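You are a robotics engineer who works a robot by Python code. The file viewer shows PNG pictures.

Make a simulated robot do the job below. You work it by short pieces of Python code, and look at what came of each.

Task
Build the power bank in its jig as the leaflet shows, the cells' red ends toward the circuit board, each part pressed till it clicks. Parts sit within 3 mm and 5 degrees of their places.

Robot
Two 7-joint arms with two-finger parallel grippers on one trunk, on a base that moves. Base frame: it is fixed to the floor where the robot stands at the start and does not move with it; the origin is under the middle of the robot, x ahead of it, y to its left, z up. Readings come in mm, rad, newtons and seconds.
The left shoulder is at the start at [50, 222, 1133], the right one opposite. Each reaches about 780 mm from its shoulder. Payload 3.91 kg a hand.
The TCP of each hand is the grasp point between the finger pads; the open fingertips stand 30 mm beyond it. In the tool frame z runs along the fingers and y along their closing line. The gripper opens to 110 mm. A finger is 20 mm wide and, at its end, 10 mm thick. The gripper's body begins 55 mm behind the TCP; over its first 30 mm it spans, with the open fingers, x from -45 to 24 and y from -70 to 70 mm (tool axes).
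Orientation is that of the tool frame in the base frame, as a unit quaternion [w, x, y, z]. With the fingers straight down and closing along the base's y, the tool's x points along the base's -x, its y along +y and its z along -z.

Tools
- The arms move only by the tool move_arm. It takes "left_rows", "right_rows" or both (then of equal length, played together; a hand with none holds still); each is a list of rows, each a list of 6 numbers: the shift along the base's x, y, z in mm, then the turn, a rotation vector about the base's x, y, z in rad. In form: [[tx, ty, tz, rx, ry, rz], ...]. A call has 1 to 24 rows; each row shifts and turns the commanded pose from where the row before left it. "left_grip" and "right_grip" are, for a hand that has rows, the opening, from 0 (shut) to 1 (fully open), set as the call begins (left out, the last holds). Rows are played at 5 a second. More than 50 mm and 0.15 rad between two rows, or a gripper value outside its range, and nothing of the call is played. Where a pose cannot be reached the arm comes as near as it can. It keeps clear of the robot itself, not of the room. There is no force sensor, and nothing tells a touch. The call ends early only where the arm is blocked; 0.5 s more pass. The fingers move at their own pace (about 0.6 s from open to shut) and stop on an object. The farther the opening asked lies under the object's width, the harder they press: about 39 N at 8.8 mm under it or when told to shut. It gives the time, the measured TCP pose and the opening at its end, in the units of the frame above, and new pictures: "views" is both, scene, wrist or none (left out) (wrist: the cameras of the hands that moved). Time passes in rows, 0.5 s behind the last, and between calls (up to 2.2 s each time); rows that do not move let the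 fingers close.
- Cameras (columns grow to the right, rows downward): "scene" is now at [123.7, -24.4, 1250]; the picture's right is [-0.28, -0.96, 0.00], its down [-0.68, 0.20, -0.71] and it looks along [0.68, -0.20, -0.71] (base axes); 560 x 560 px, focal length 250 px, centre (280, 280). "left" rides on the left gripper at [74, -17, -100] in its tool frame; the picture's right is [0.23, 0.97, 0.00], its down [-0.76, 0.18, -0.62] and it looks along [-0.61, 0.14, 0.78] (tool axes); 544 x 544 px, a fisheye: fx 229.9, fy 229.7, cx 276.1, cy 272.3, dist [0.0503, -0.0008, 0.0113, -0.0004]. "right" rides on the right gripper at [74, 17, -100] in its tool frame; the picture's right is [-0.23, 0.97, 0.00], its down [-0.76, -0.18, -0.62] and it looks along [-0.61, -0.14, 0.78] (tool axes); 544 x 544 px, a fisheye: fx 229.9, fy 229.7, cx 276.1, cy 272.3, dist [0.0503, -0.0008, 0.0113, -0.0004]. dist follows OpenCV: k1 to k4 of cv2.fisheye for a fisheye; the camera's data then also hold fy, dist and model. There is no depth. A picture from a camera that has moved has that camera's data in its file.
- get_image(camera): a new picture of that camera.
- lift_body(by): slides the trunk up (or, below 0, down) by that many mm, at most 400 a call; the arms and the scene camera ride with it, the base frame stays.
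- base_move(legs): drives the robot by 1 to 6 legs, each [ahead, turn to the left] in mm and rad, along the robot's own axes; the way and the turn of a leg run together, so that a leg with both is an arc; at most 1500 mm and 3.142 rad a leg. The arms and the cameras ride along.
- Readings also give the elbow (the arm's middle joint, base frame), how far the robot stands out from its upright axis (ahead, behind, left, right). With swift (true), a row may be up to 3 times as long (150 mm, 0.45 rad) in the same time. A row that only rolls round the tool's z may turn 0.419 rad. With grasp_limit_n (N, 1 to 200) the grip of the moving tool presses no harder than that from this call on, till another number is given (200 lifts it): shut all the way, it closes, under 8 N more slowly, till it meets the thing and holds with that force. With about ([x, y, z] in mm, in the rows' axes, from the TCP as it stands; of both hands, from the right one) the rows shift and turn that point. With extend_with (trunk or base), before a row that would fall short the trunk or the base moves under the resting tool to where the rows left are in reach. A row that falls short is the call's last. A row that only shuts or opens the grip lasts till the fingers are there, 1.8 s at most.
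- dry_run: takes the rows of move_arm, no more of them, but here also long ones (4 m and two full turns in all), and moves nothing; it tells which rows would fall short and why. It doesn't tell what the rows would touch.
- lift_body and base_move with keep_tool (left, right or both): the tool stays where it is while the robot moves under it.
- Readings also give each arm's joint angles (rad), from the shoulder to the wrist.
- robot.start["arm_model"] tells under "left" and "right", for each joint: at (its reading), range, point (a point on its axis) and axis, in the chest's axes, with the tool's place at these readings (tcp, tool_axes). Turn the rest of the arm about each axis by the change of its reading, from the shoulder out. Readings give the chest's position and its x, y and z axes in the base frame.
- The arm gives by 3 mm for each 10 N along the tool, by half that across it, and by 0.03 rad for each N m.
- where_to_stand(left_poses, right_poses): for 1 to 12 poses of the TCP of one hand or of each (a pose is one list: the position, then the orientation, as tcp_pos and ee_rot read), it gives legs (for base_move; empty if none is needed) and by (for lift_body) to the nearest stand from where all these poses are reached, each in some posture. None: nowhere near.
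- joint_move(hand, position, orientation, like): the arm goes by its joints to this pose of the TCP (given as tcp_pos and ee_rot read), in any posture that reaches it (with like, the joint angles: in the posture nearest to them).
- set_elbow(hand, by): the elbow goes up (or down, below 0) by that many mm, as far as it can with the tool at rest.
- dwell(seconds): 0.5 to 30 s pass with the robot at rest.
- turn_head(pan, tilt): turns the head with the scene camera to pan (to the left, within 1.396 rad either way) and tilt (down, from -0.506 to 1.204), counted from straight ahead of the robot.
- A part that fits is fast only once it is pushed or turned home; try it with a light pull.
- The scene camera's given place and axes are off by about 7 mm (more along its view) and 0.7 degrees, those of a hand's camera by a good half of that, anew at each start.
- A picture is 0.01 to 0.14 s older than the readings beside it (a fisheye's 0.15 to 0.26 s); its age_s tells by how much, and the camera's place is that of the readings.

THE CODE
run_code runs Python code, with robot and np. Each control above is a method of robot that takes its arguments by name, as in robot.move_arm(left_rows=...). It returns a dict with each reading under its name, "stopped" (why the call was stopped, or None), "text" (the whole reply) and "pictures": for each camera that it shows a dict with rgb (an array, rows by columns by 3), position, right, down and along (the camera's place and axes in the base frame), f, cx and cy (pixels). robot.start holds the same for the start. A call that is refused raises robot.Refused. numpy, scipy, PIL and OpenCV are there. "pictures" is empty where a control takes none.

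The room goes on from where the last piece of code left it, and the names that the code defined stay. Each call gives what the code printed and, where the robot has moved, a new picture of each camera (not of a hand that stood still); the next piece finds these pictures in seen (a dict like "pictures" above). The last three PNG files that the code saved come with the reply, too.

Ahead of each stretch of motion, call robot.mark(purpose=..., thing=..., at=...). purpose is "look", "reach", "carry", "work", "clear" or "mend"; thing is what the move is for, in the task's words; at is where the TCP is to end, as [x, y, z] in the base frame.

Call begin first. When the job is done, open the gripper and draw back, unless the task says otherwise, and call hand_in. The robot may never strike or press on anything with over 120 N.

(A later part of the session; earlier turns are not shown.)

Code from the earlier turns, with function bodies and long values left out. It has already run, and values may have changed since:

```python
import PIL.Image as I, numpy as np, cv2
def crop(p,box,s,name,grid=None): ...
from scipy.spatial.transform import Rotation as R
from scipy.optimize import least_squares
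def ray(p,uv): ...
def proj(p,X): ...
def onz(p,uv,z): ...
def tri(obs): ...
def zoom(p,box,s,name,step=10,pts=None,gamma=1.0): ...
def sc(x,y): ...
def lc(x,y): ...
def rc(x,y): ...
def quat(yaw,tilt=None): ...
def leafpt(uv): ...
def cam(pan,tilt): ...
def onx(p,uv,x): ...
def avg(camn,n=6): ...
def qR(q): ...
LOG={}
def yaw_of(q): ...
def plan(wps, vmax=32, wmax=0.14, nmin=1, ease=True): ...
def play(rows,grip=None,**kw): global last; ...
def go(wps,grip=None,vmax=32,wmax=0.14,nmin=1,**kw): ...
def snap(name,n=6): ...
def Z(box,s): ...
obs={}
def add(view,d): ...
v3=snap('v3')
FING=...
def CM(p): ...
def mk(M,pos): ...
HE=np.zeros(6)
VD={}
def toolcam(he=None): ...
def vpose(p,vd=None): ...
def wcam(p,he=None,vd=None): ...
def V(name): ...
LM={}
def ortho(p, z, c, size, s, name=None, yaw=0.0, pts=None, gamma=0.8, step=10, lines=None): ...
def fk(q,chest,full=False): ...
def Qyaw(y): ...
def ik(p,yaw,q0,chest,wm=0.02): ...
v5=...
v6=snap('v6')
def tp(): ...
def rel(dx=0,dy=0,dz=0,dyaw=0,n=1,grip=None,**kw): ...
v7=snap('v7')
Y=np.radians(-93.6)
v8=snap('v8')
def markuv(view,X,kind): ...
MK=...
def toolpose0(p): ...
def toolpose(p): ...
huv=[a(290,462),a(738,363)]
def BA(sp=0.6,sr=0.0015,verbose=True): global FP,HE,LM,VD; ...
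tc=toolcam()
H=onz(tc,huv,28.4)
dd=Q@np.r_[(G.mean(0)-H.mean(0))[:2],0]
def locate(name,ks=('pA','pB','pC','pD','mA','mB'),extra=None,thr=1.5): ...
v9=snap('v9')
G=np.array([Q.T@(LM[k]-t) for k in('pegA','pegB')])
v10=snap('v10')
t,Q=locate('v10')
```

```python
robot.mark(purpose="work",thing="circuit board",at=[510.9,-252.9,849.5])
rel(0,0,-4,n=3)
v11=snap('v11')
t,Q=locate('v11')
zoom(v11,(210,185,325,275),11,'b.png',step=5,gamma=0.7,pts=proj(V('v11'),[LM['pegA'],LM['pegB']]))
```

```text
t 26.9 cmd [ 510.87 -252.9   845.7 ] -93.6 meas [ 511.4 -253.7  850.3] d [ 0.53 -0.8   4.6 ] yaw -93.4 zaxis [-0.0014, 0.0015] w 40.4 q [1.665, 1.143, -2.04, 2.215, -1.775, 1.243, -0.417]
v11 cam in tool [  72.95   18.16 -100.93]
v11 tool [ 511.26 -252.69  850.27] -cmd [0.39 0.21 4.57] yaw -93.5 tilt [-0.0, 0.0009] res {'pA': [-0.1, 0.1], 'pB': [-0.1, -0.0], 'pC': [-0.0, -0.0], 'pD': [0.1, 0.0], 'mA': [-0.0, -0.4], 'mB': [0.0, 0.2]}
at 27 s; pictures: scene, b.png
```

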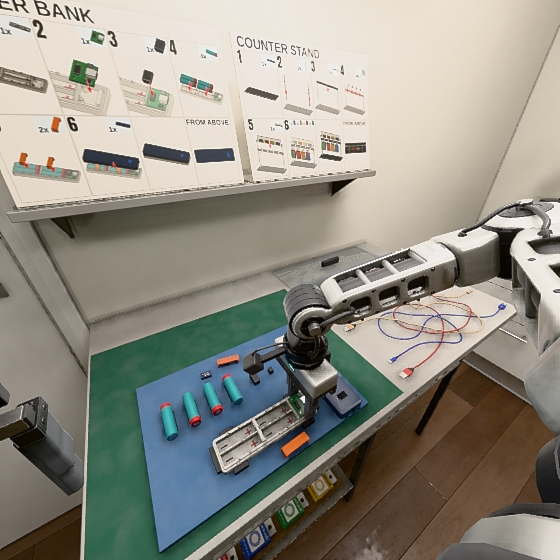

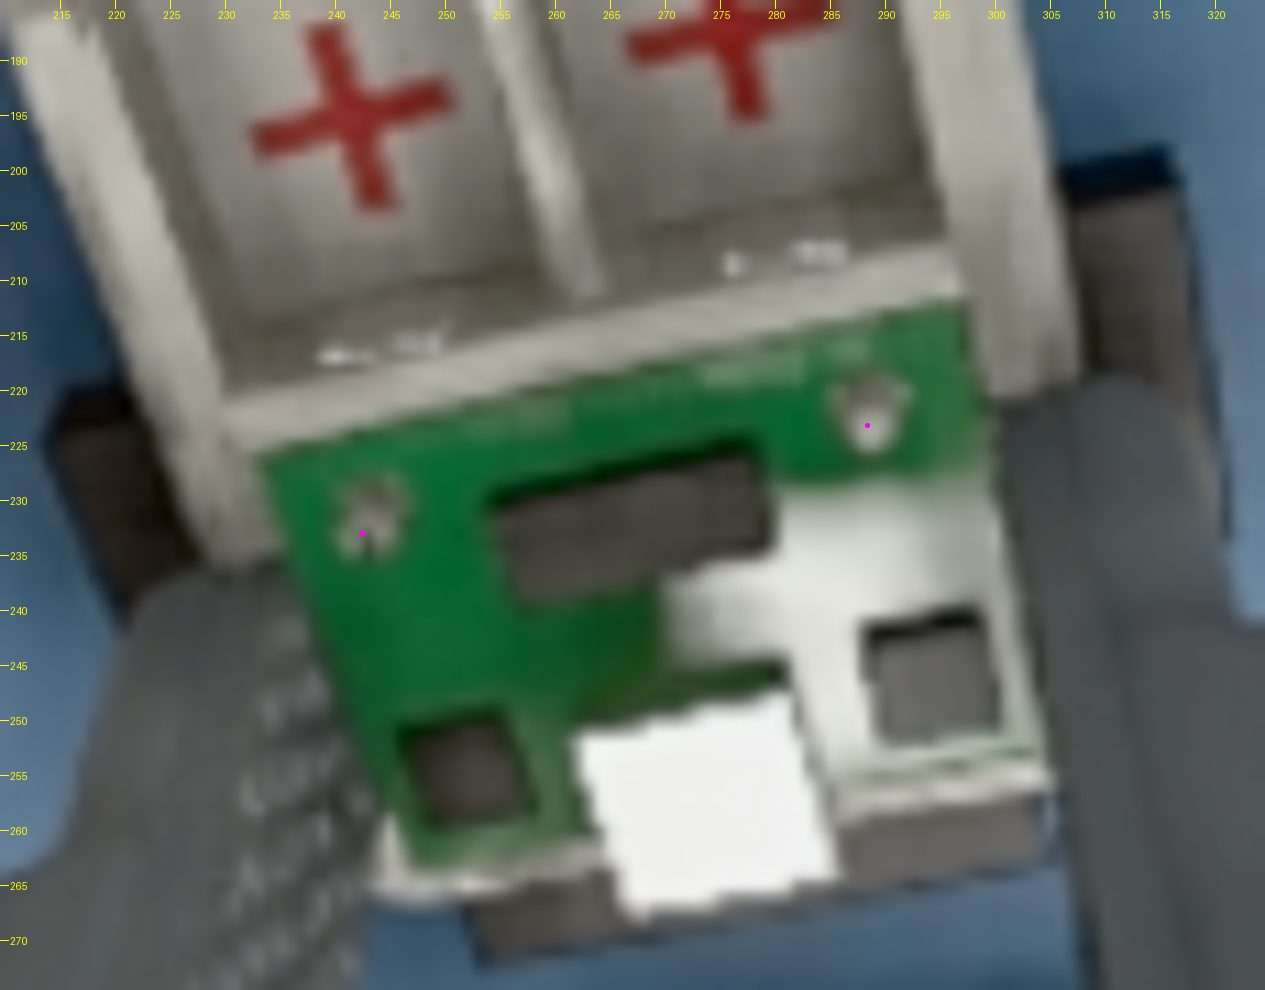

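```python
play([[0,0,-2,0,0,0],[0,0,0,0,0,0],[0,0,3,0,0,0],[0,0,3,0,0,0],[0,0,2.2,0,0,0],[0,0,0,0,0,0]])
v12=snap('v12')
t,Q=locate('v12'); tp()
zoom(v12,(210,185,325,275),11,'b.png',step=5,gamma=0.7,pts=proj(V('v12'),[LM['pegA'],LM['pegB']]))
```

```text
t 28.4 cmd [ 510.87 -252.9   851.9 ] -93.6 meas [ 511.2 -253.6  851.9] d [ 0.33 -0.7  -0.  ] yaw -93.4 zaxis [-0.0014, 0.0015] w 40.6 q [1.67, 1.147, -2.035, 2.218, -1.768, 1.25, -0.419]
v12 cam in tool [  72.84   17.87 -101.33]
v12 tool [ 511.83 -252.97  850.91] -cmd [ 0.96 -0.07 -0.99] yaw -93.47 tilt [-0.0011, 0.0006] res {'pA': [-0.0, 0.0], 'pB': [0.0, 0.0], 'pC': [0.2, 0.1], 'pD': [-0.1, -0.0], 'mA': [0.0, -0.4], 'mB': [-0.1, 0.1]}
  tool [ 512.37 -253.78  852.06] d [ 1.5  -0.88  0.16] yaw -93.52 zax [-0.0009, 0.0001]
at 28 s; pictures: scene, b.png
```

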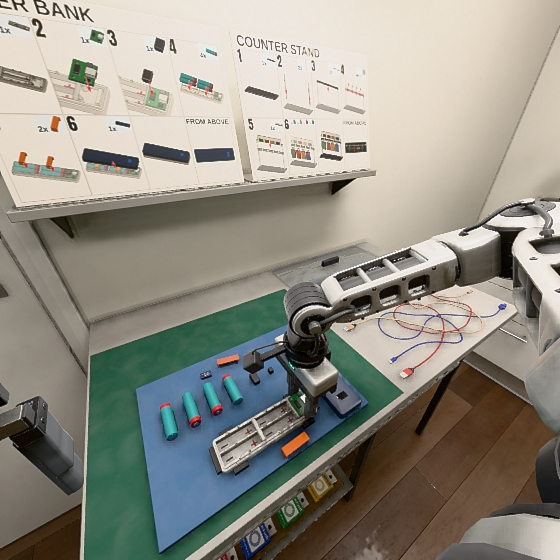

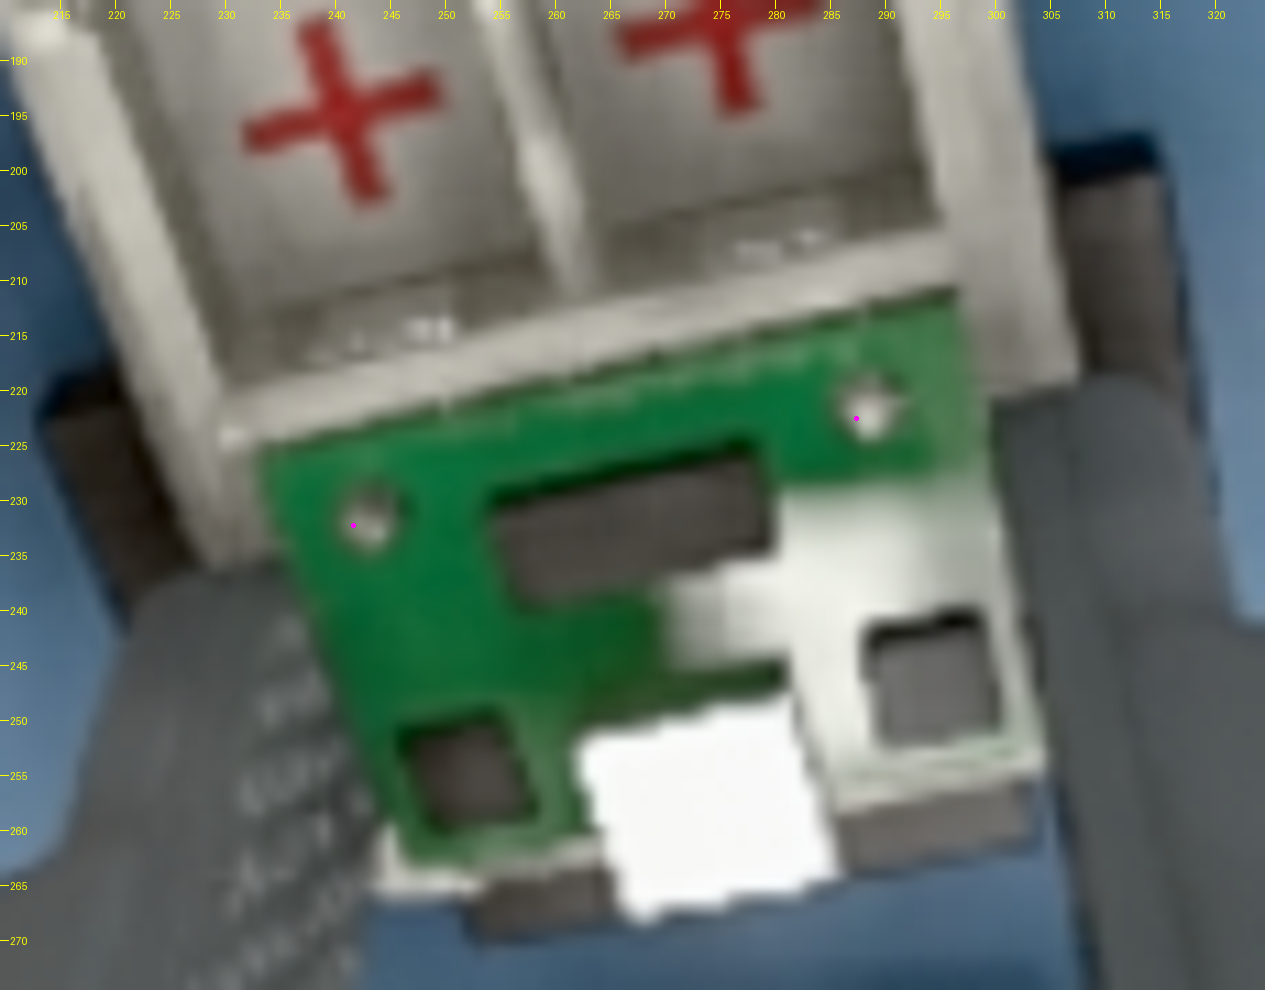

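```python
zoom(v3,(402,215,445,250),26,'a.png',step=5,gamma=0.55)
zoom(v7,(437,138,487,182),22,'b.png',step=5,gamma=0.55)
zoom(v5,(370,120,408,152),28,'c.png',step=5,gamma=0.55)
```

```text
at 28 s; pictures: a.png, b.png, c.png
```

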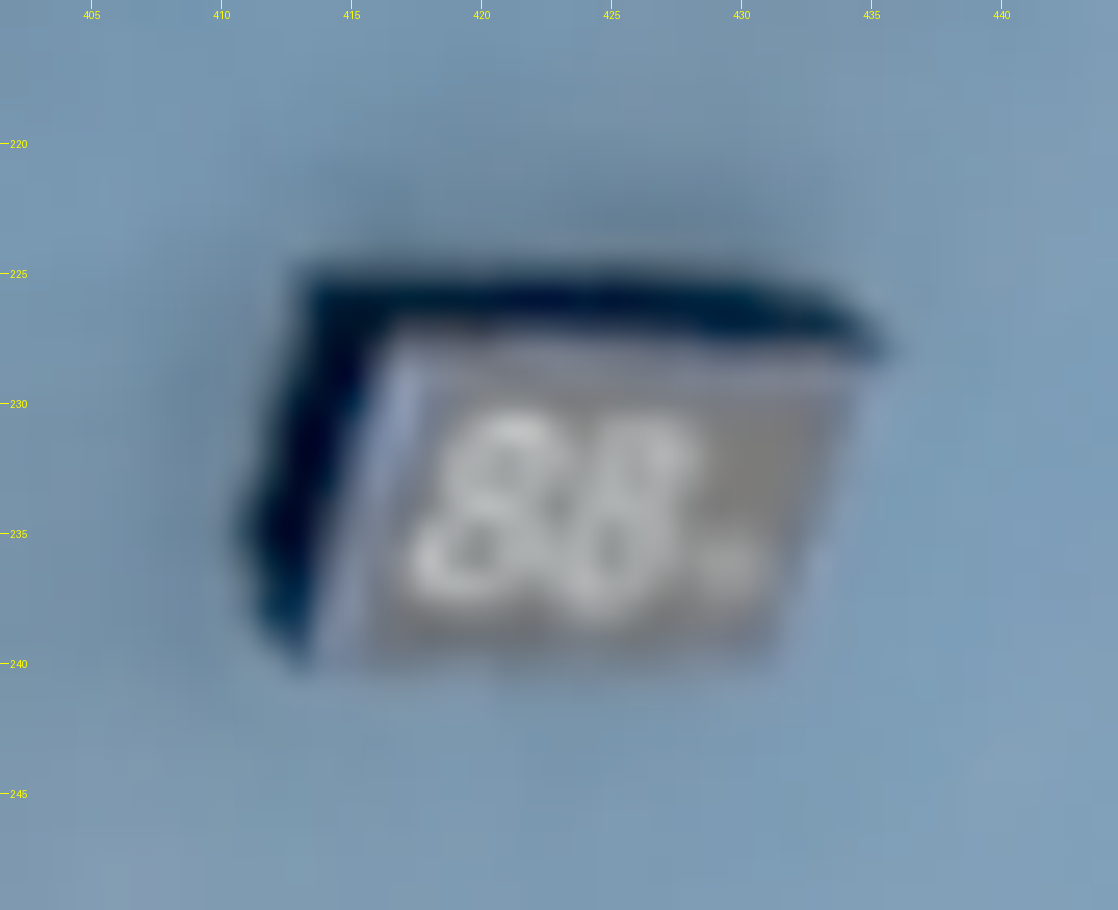

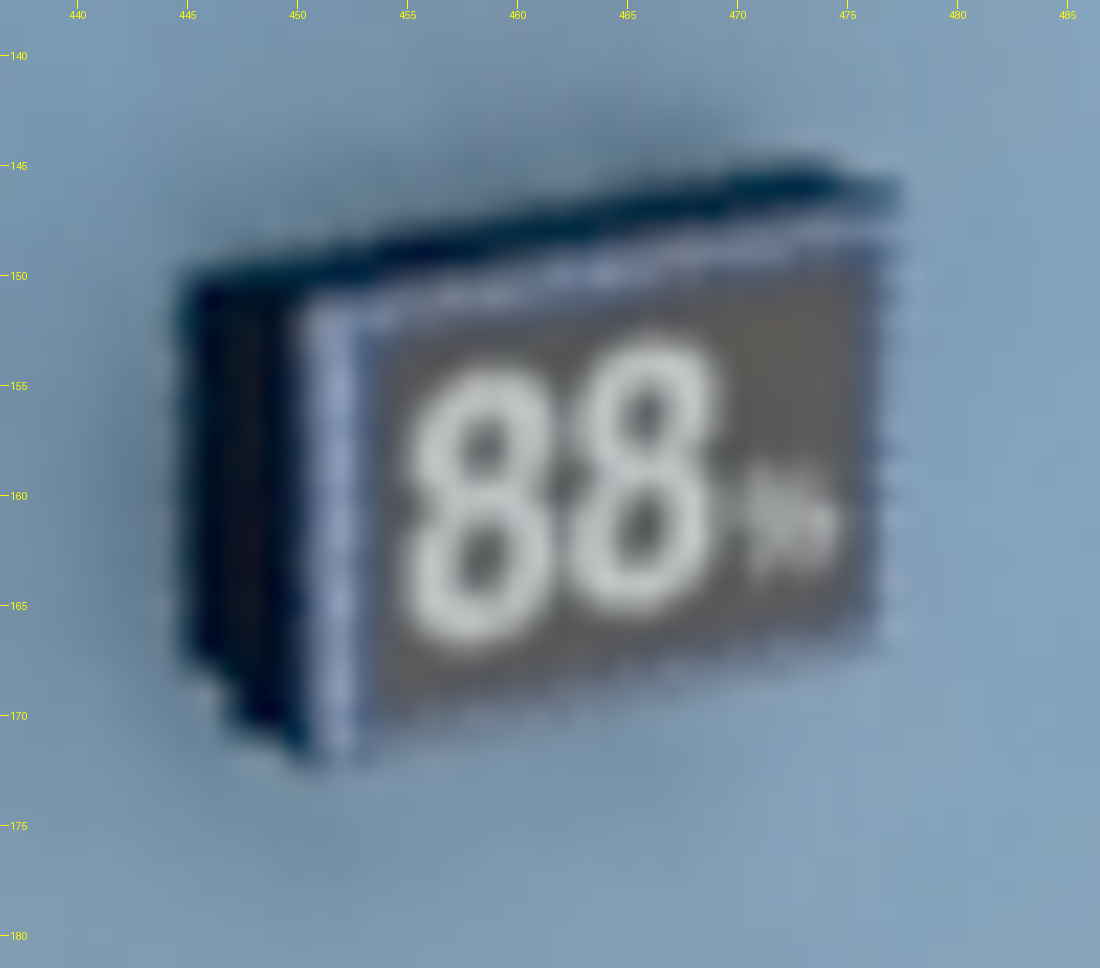

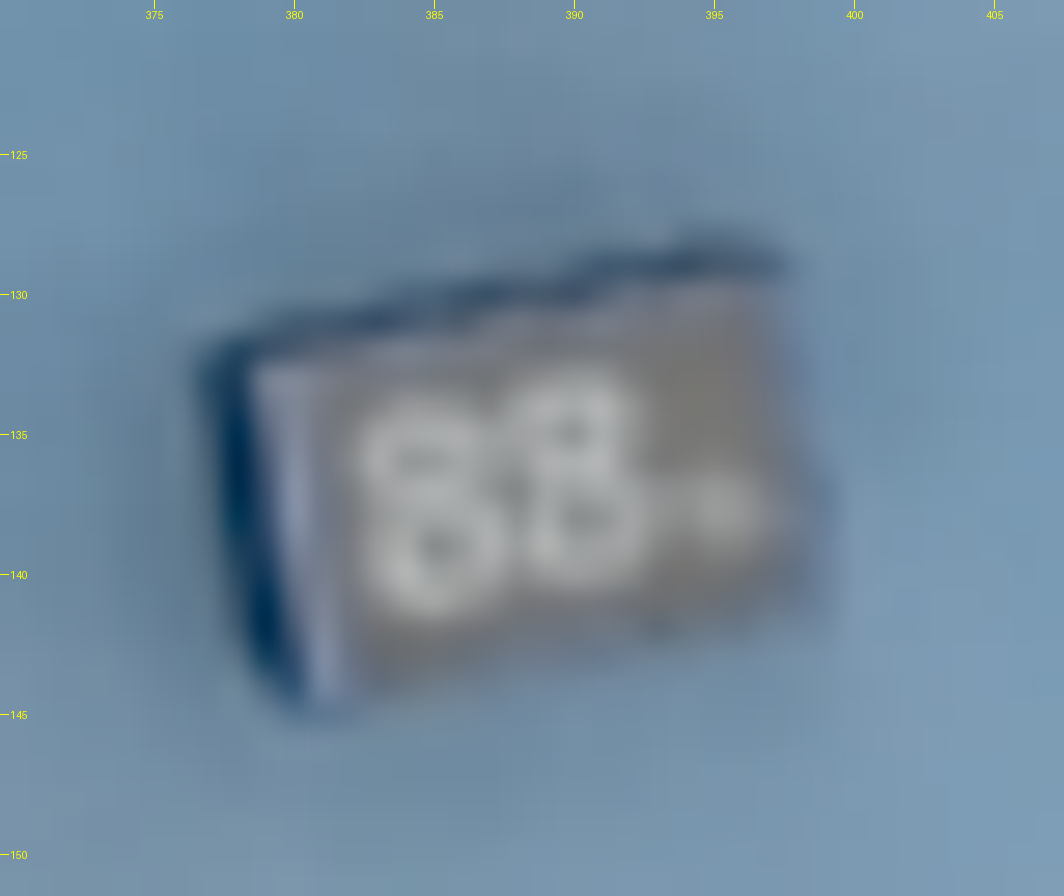

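```python
a=Z((402,215),26);b=Z((437,138),22);c=Z((370,120),28)
t6,Q6=vpose(v6,VD['v6']); t7,Q7=toolpose(v7)
VD['v7']=np.r_[t6+np.array([0.3,-0.3,0])-t7,R.from_matrix(Q6@Q7.T).as_rotvec()]
DP=dict(e1=(a(497,505),b(482,502),c(432,502)),e2=(a(622,512),b(646,470),c(575,475)),pc=(a(726,563),b(790,518),c(716,510)),
 t1=(a(385,325),b(302,292),c(245,362)),t2=(a(895,352),b(907,200),c(795,268)),t4=(a(305,680),b(308,772),c(305,728)),b1=(a(298,268),b(180,268),c(192,345)))
for k,u in DP.items(): print(k,tri([(V(v),x) for v,x in zip(('v3','v7','v5'),u)]))
print(onz(V('v7'),[b(180,268),b(180,660),b(830,160)],808))
for z in (813,814,815): print(z,onz(V('v7'),[b(302,292),b(308,772),b(907,200),b(905,645)],z).round(1).tolist())
ortho(V('v7'),814.5,(665,-140),(80,100),11,'a.png',step=5,gamma=0.6)
```

```text
e1 (array([ 680.59, -139.83,  815.52]), [array([-0. ,  0.2]), array([-0.2,  0.1]), array([ 0.1, -0.2])])
e2 (array([ 681.59, -134.4 ,  815.87]), [array([0.2, 0.1]), array([-0.4,  0.3]), array([ 0. , -0.2])])
pc (array([ 684.86, -129.33,  815.67]), [array([0.2, 0.2]), array([-0.6,  0.2]), array([ 0.1, -0.3])])
t1 (array([ 673.21, -144.41,  814.48]), [array([0.3, 0.2]), array([-0.8,  0.5]), array([ 0.1, -0.4])])
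t2 (array([ 677.63, -122.93,  814.9 ]), [array([0. , 0.2]), array([-0.5,  0.4]), array([ 0.1, -0.4])])
t4 (array([ 686.35, -147.23,  815.67]), [array([-0.2,  0.1]), array([-0.2,  0.5]), array([ 0.2, -0.4])])
b1 (array([ 673.49, -144.67,  809.21]), [array([ 0.6, -0. ]), array([-0.7,  0.3]), array([-0.1, -0. ])])
[[ 674.03 -143.34  808.  ]
 [ 685.42 -145.81  808.  ]
 [ 678.85 -119.38  808.  ]]
813 [[673.8, -142.8, 813.0], [687.6, -145.3, 813.0], [678.5, -120.9, 813.0], [691.9, -122.7, 813.0]]
814 [[673.3, -143.5, 814.0], [687.1, -145.9, 814.0], [678.0, -121.7, 814.0], [691.3, -123.6, 814.0]]
815 [[672.9, -144.1, 815.0], [686.5, -146.6, 815.0], [677.4, -122.6, 815.0], [690.7, -124.4, 815.0]]
at 28 s; pictures: a.png
```

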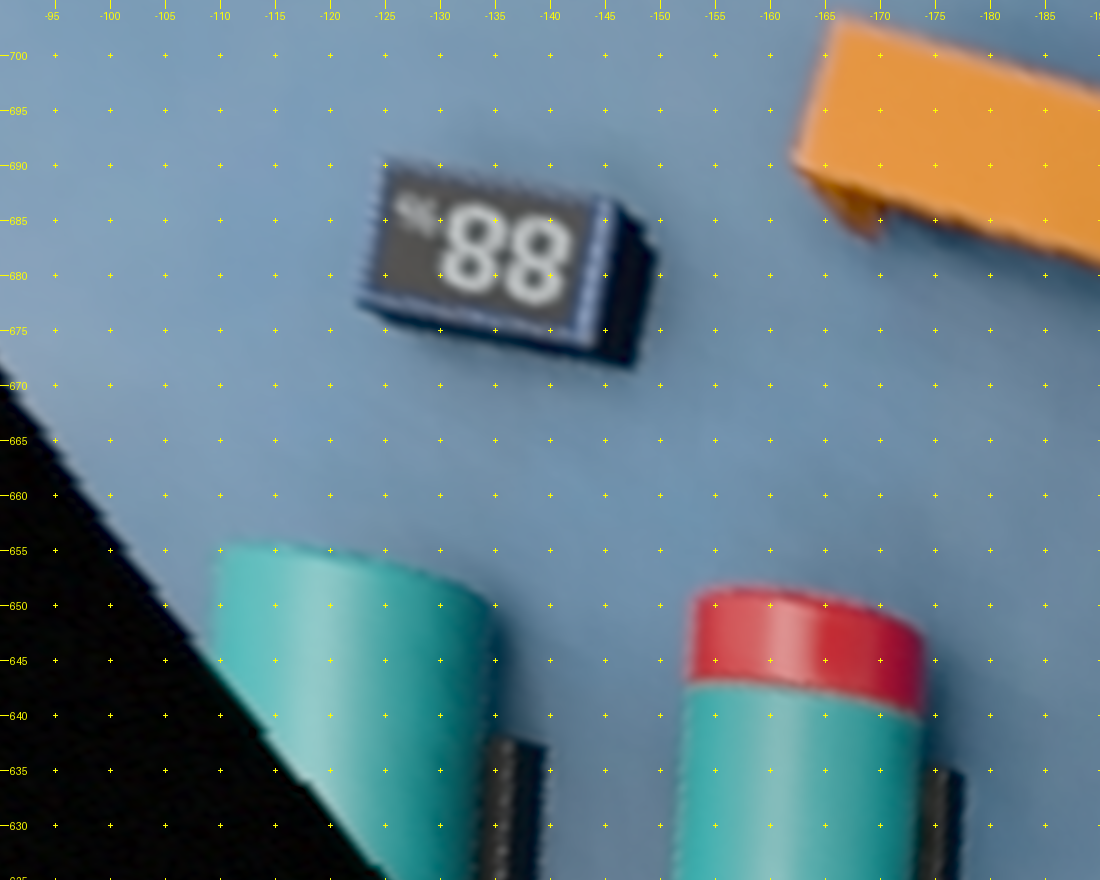

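```python
rel(0,0,-2.4,n=1)
robot.mark(purpose="clear",thing="circuit board",at=[511,-252.9,875])
play([[0,0,0,0,0,0],[0,0,5,0,0,0],[0,0,18,0,0,0]],grip=0.44)
v13=snap('v13'); v13['free']=True
robot.mark(purpose="reach",thing="display module",at=[682,-134.6,841.6])
def goz(wps,grip=None,vmax=32,wmax=0.14,**kw):
    rows,_=plan(wps,vmax,wmax); return play(rows+[[0,0,0,0,0,0]],grip,**kw)
goz([[530,-240,884,np.radians(-85)],[670,-143,884,np.radians(-17)],[682,-134.6,858,np.radians(-11.3)]],grip=0.30)
v14=snap('v14'); v14['free']=True
locate('v13')
zoom(v13,(210,175,325,265),11,'b.png',step=5,gamma=0.7,pts=proj(V('v13'),[LM['pegA'],LM['pegB']]))
ortho(V('v14'),814.5,(682,-135),(60,80),14,'a.png',step=5,gamma=0.6)
```

```text
t 29.0 cmd [ 510.87 -252.9   849.5 ] -93.6 meas [ 510.9 -253.5  851. ] d [ 0.03 -0.6   1.5 ] yaw -93.4 zaxis [-0.0014, 0.0015] w 40.6 q [1.663, 1.147, -2.037, 2.218, -1.775, 1.246, -0.415]
t 30.3 cmd [ 510.87 -252.9   872.5 ] -93.6 meas [ 510.4 -253.5  873.8] d [-0.47 -0.6   1.3 ] yaw -93.4 zaxis [-0.0014, 0.0015] w 48.3 q [1.71, 1.169, -2.0, 2.246, -1.717, 1.304, -0.428]
v13 cam in tool [ 73.41  17.44 -99.82]
t 33.3 cmd [ 682.  -134.6  858. ] -11.3 meas [ 682.1 -133.2  858.7] d [0.1 1.4 0.7] yaw -11.25 zaxis [0.004, -0.0004] w 33.3 q [1.592, 0.483, -1.883, 1.433, -1.511, 1.272, -2.009]
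v14 cam in tool [ 71.15  16.29 -99.78]
v13 tool [ 511.47 -253.53  871.84] -cmd [ 0.6  -0.63 -0.66] yaw -93.55 tilt [-0.0002, 0.0007] res {'pA': [-0.0, -0.0], 'pB': [-0.1, -0.0], 'pC': [0.1, 0.1], 'pD': [0.0, -0.1], 'mA': [-0.0, -0.1], 'mB': [0.0, 0.4]}
at 33 s; pictures: scene, right, b.png, a.png
```

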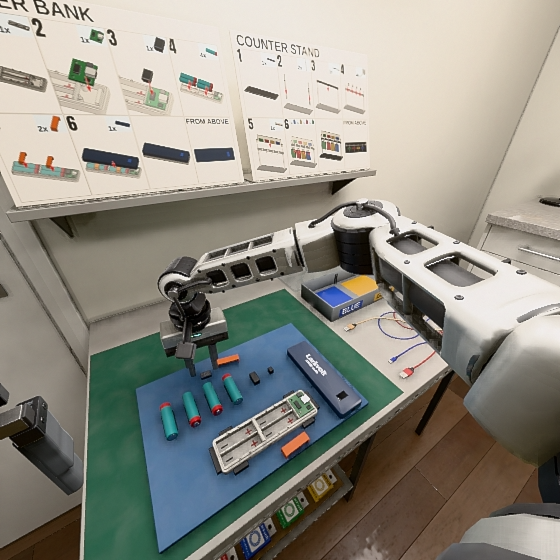

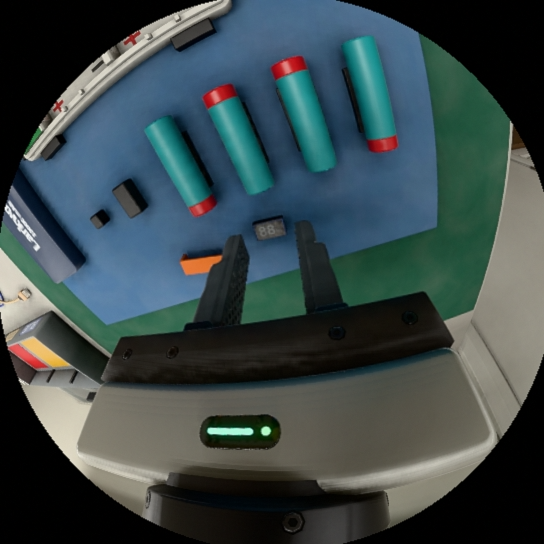

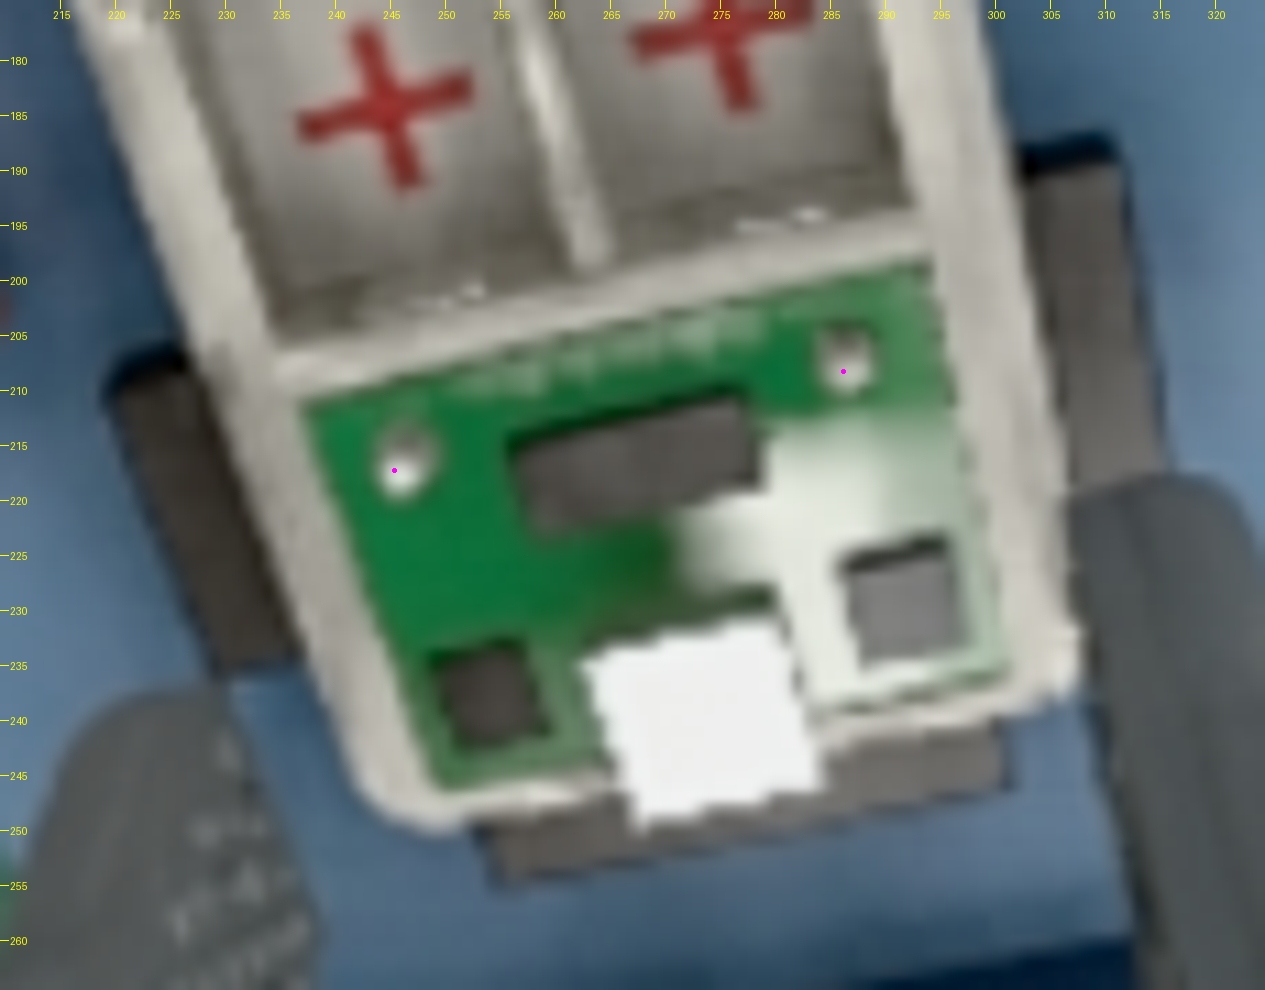

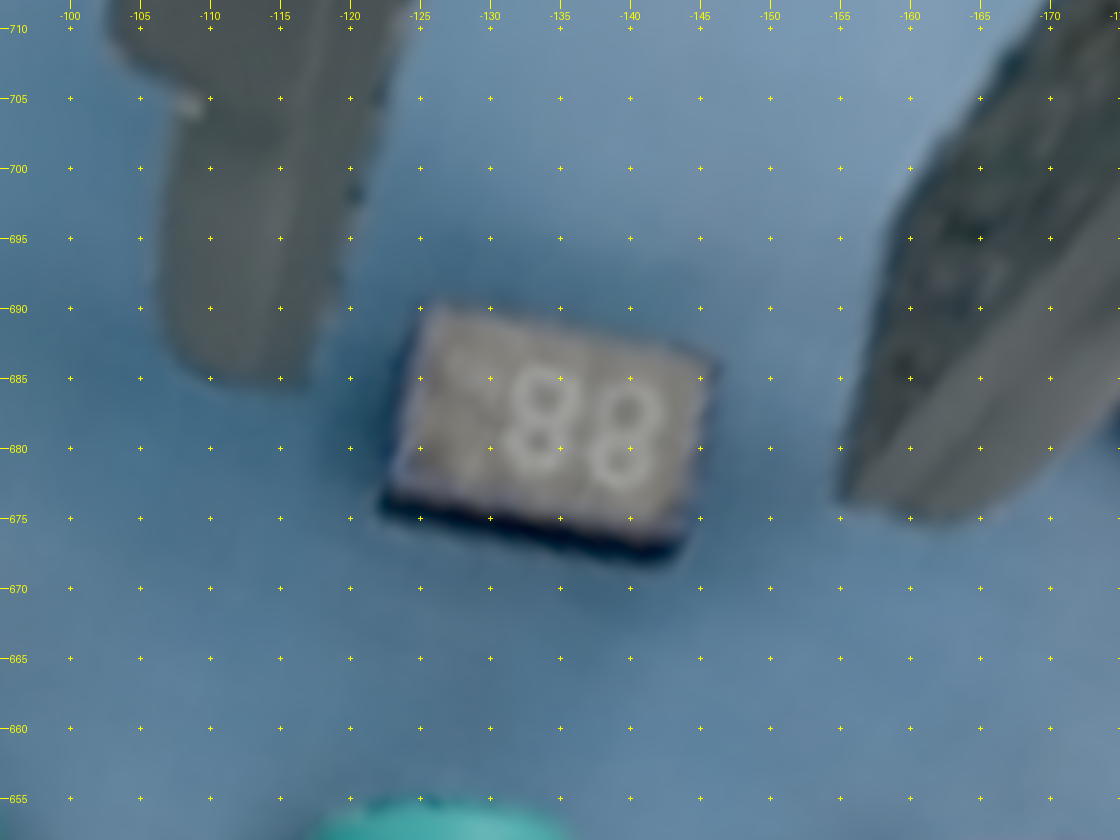

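```python
go([[681.8,-134.8,841.4,np.radians(-11.3)]],nmin=3,vmax=10)
r=rel(n=1,grip=0.0,grasp_limit_n=16); tp()
v15=snap('v15'); v15['free']=True
zoom(v15,(235,210,315,270),14,'a.png',step=5,gamma=0.6)
```

```text
t 34.1 cmd [ 681.8 -134.8  841.4] -11.3 meas [ 682.5 -133.5  842.3] d [0.7 1.3 0.9] yaw -11.36 zaxis [0.004, -0.0004] w 33.3 q [1.562, 0.48, -1.894, 1.419, -1.531, 1.244, -2.009]
t 35.1 cmd [ 681.8 -134.8  841.4] -11.3 meas [ 682.2 -133.7  842.1] d [0.4 1.1 0.7] yaw -11.36 zaxis [0.004, -0.0004] w 21.2 q [1.562, 0.48, -1.894, 1.421, -1.532, 1.244, -2.007]
  tool [ 682.65 -135.1   840.88] d [ 0.85 -0.3  -0.52] yaw -11.42 zax [0.0052, 0.0009]
v15 cam in tool [ 72.22  15.23 -99.98]
at 35 s; pictures: scene, right, a.png
```

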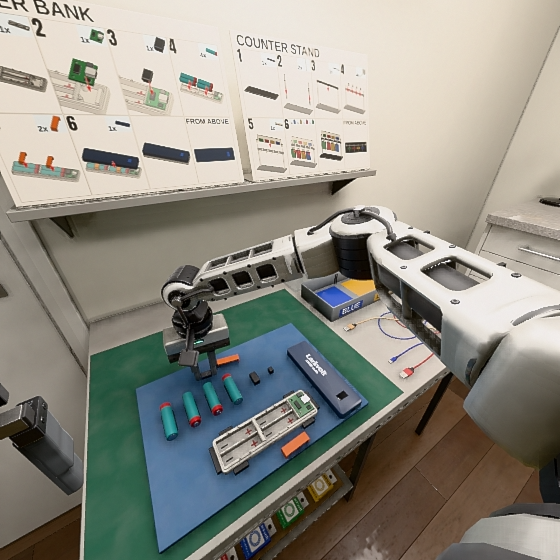

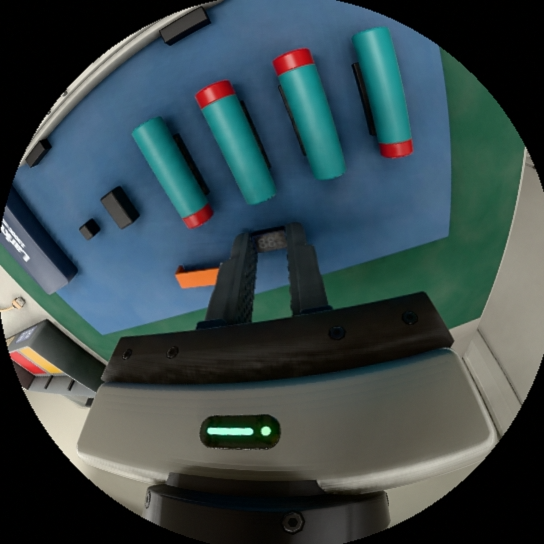

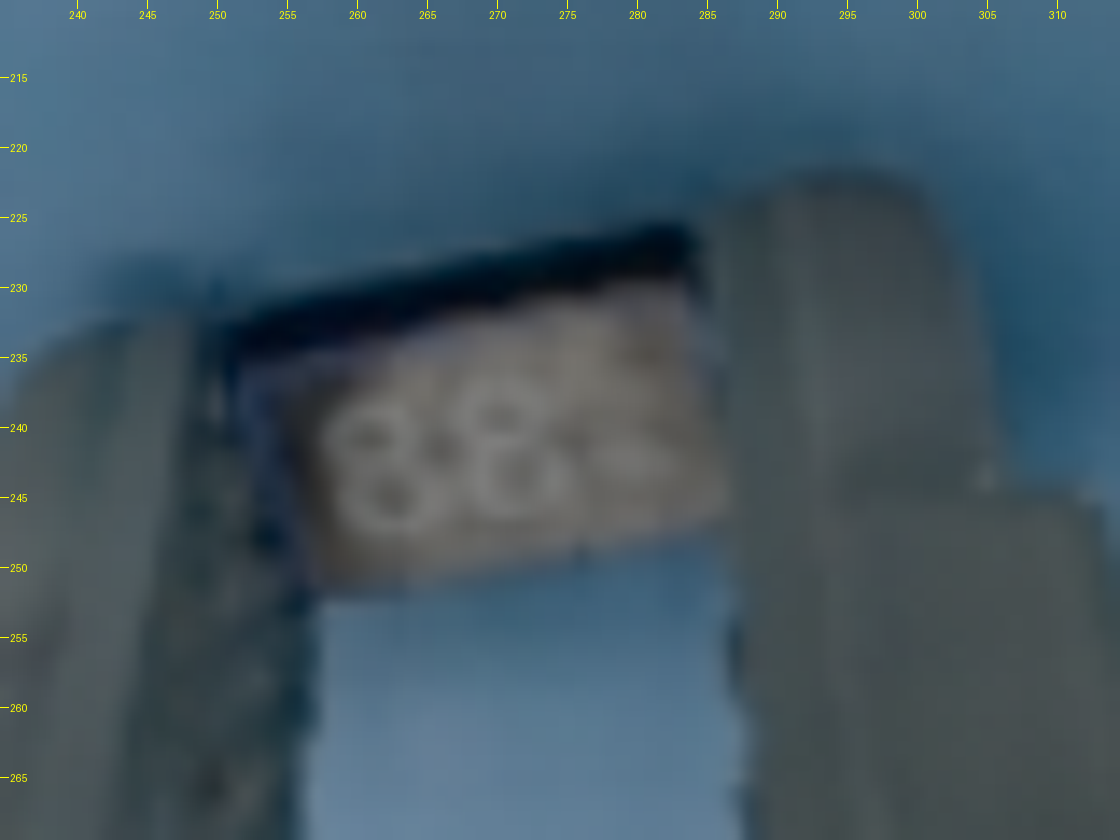

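```python
a=Z((235,210),14); tc=toolcam()
for z in (26,27,28):
    C=onz(tc,[a(232,360),a(692,272),a(300,605),a(735,522)],z); print(z,C.round(2).tolist(),C.mean(0))
print('bottom',onz(tc,[a(228,318),a(690,220)],33.3))
b=Z((210,175),11)
for z in (823,823.7,824.5):
    C=onz(V('v13'),[b(508,452),b(748,402),b(768,490),b(535,542)],z); print(z,C.round(2).tolist(),C.mean(0))
print(onz(V('v13'),[b(503,432),b(745,383)],821.5))
ortho(V('v13'),821.5,(511.5,-248),(60,60),16,'a.png',step=5,gamma=0.7)
ortho(V('v2'),826,(540,-325),(200,100),6,'b.png',step=10,gamma=0.7)
```

```text
26 [[8.35, -10.35, 26.0], [7.8, 10.63, 26.0], [-5.13, -11.1, 26.0], [-5.44, 9.78, 26.0]] [ 1.4  -0.26 26.  ]
27 [[7.83, -10.6, 27.0], [7.27, 10.55, 27.0], [-5.76, -11.35, 27.0], [-6.07, 9.69, 27.0]] [ 0.82 -0.43 27.  ]
28 [[7.31, -10.85, 28.0], [6.75, 10.47, 28.0], [-6.38, -11.61, 28.0], [-6.7, 9.6, 28.0]] [ 0.24 -0.6  28.  ]
bottom [[  6.78 -11.68  33.3 ]
 [  6.65  10.53  33.3 ]]
823 [[503.91, -242.02, 823.0], [519.58, -243.28, 823.0], [519.02, -249.59, 823.0], [503.42, -248.67, 823.0]] [ 511.49 -245.89  823.  ]
823.7 [[504.07, -241.74, 823.7], [519.66, -242.98, 823.7], [519.11, -249.27, 823.7], [503.58, -248.35, 823.7]] [ 511.6  -245.59  823.7 ]
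824.5 [[504.24, -241.41, 824.5], [519.76, -242.65, 824.5], [519.2, -248.9, 824.5], [503.76, -247.99, 824.5]] [ 511.74 -245.24  824.5 ]
[[ 503.75 -241.19  821.5 ]
 [ 519.61 -242.58  821.5 ]]
at 35 s; pictures: a.png, b.png
```

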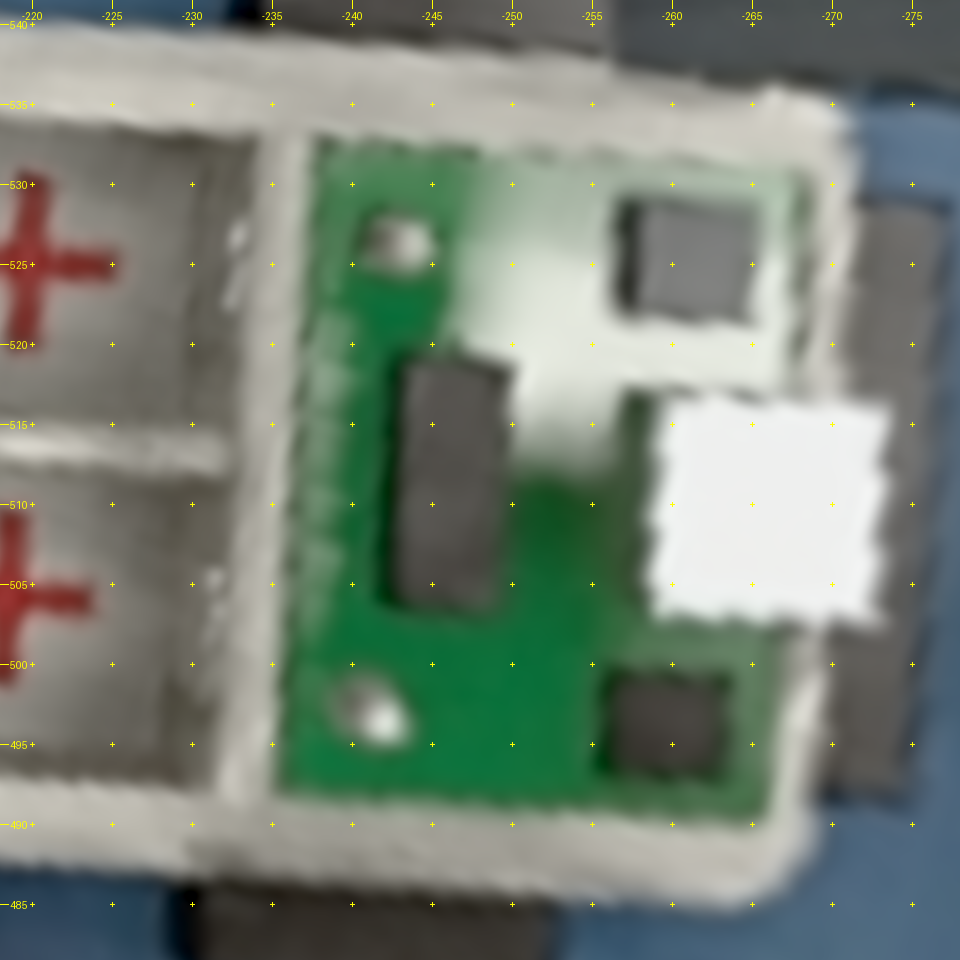

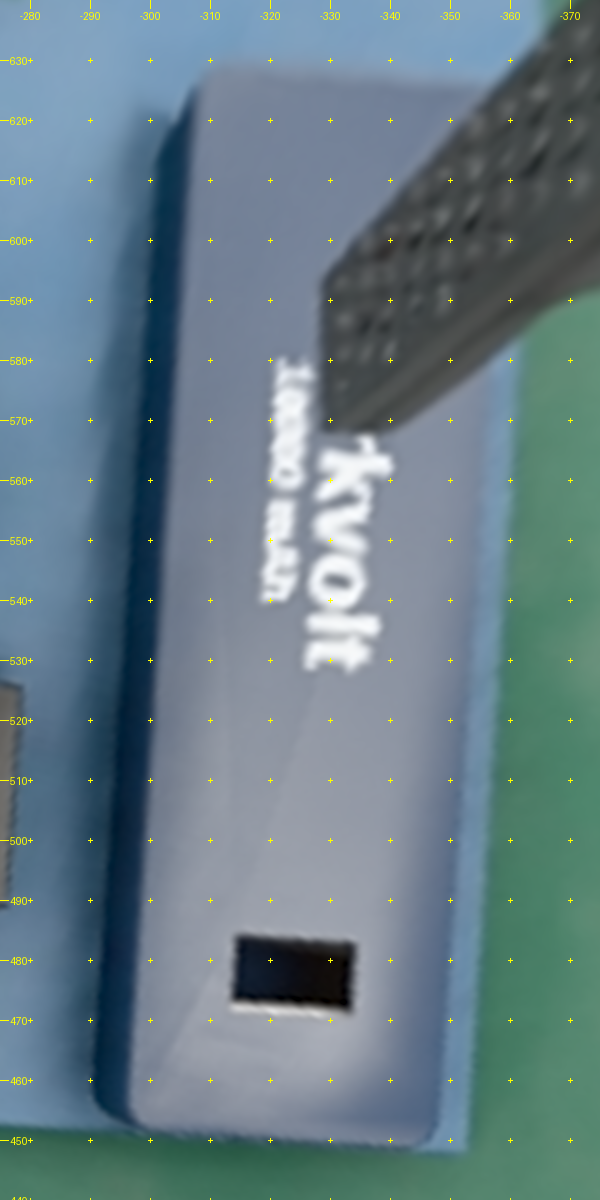

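```python
robot.mark(purpose="carry",thing="display module",at=[511.6,-245.5,855])
goz([[681.8,-134.8,868,np.radians(-11.3)],[660,-149,886,np.radians(-22)],[525,-237,884,np.radians(-88)],[511.5,-245.3,863,Y]],vmax=26)
v16=snap('v16'); v16['free']=True
t,Q=locate('v16')
sock=np.array([511.6,-245.3,823.7]); print('socket in tool',Q.T@(sock-t))
zoom(v16,(225,195,315,270),13,'a.png',step=5,gamma=0.6,pts=proj(V('v16'),[LM['pegA'],LM['pegB'],sock]))
```

```text
t 38.2 cmd [ 511.5 -245.3  863. ] -93.6 meas [ 512.4 -245.3  864.1] d [0.9 0.  1.1] yaw -93.73 zaxis [0.0, 0.0] w 21.2 q [1.716, 1.126, -2.042, 2.234, -1.735, 1.265, -0.386]
v16 cam in tool [  72.58   17.32 -100.8 ]
v16 tool [ 512.51 -244.86  863.39] -cmd [1.01 0.44 0.39] yaw -93.77 tilt [-0.0004, -0.0002] res {'pA': [-0.1, 0.0], 'pB': [0.0, 0.0], 'pC': [0.1, 0.3], 'pD': [0.1, -0.1], 'mA': [-0.1, -0.2], 'mB': [-0.0, -0.0]}
socket in tool [-0.49 -0.87 39.69]
at 38 s; pictures: scene, right, a.png
```

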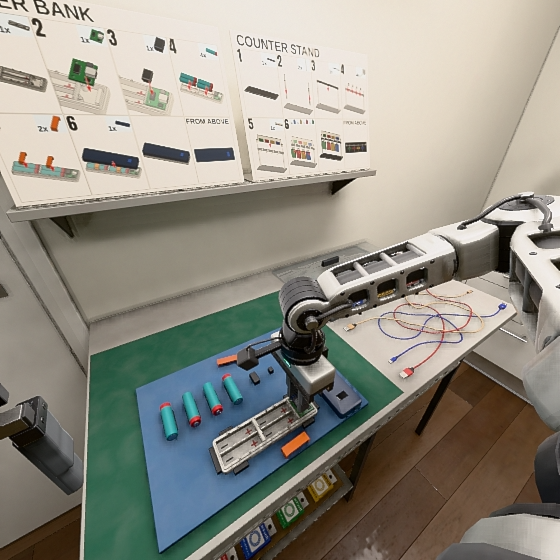

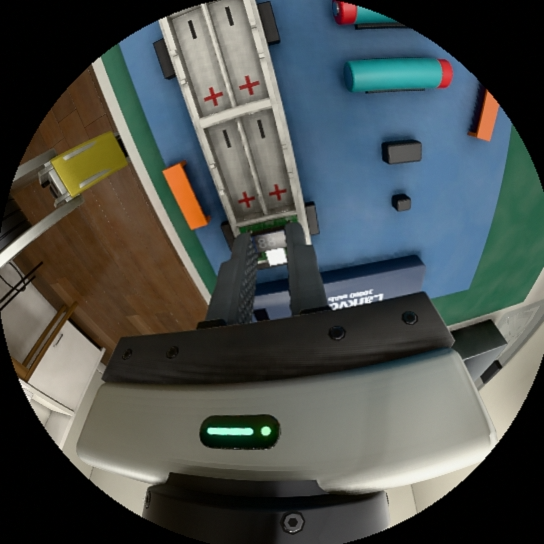

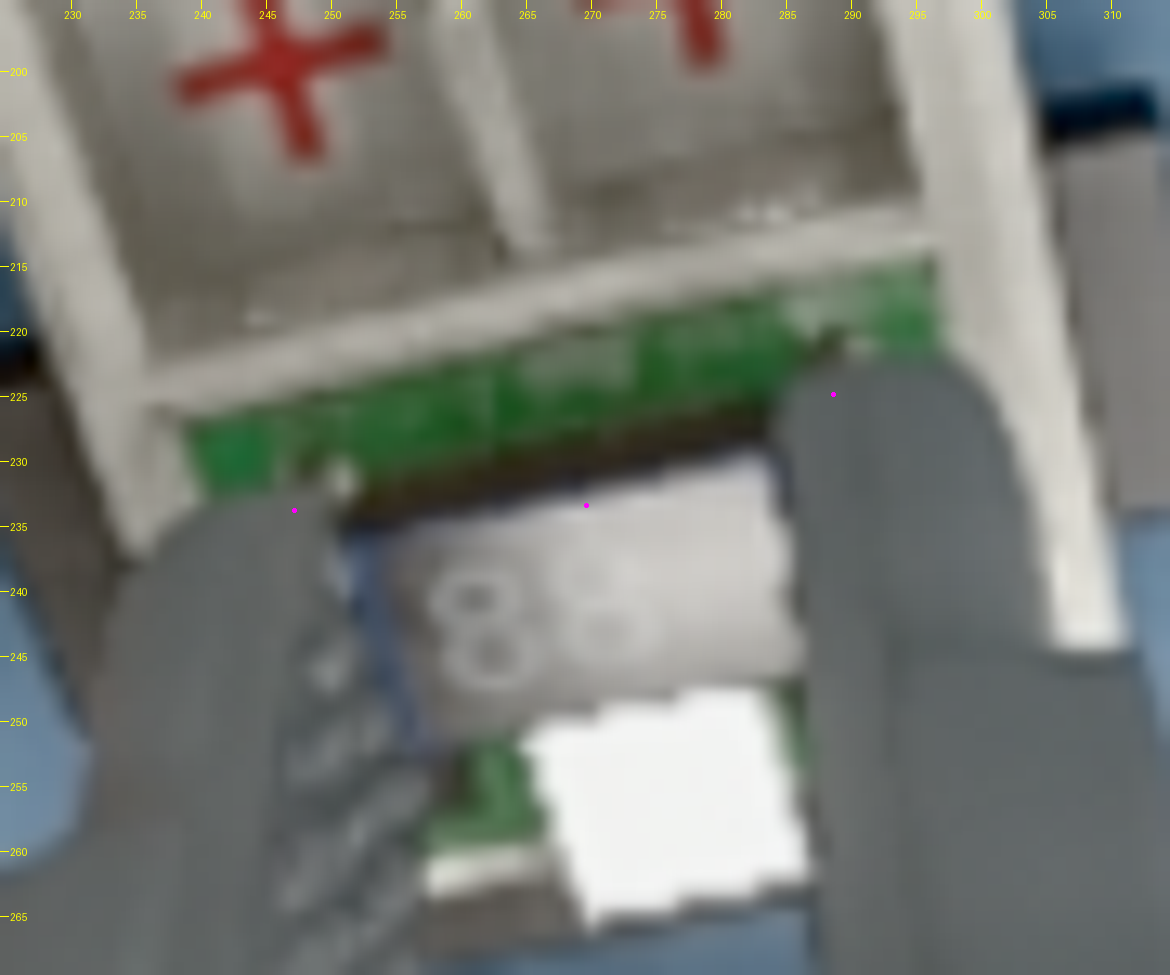

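```python
play([[-0.45,-1.05,-2.5,0,0,0.002],[0,0,-2.5,0,0,0],[0,0,-2,0,0,0],[0,0,-1,0,0,0]])
v17=snap('v17')
t,Q=locate('v17'); print('socket in tool',Q.T@(sock-t))
zoom(v17,(225,195,315,270),13,'a.png',step=5,gamma=0.6,pts=proj(V('v17'),[LM['pegA'],LM['pegB'],sock]))
```

```text
t 39.3 cmd [ 511.05 -246.35  855.  ] -93.49 meas [ 512.2 -247.1  856.8] d [ 1.15 -0.75  1.8 ] yaw -93.65 zaxis [0.0, 0.0] w 21.2 q [1.698, 1.126, -2.049, 2.227, -1.756, 1.251, -0.387]
v17 cam in tool [  73.01   18.29 -100.3 ]
v17 tool [ 512.06 -246.42  856.82] -cmd [ 1.01 -0.07  1.82] yaw -93.74 tilt [0.0002, 0.0004] res {'pA': [-0.1, 0.1], 'pB': [0.0, 0.0], 'pC': [0.2, 0.0], 'pD': [0.0, -0.1], 'mA': [-0.1, -0.2], 'mB': [-0.0, 0.0]}
socket in tool [ 1.07 -0.54 33.12]
at 39 s; pictures: scene, right, a.png
```

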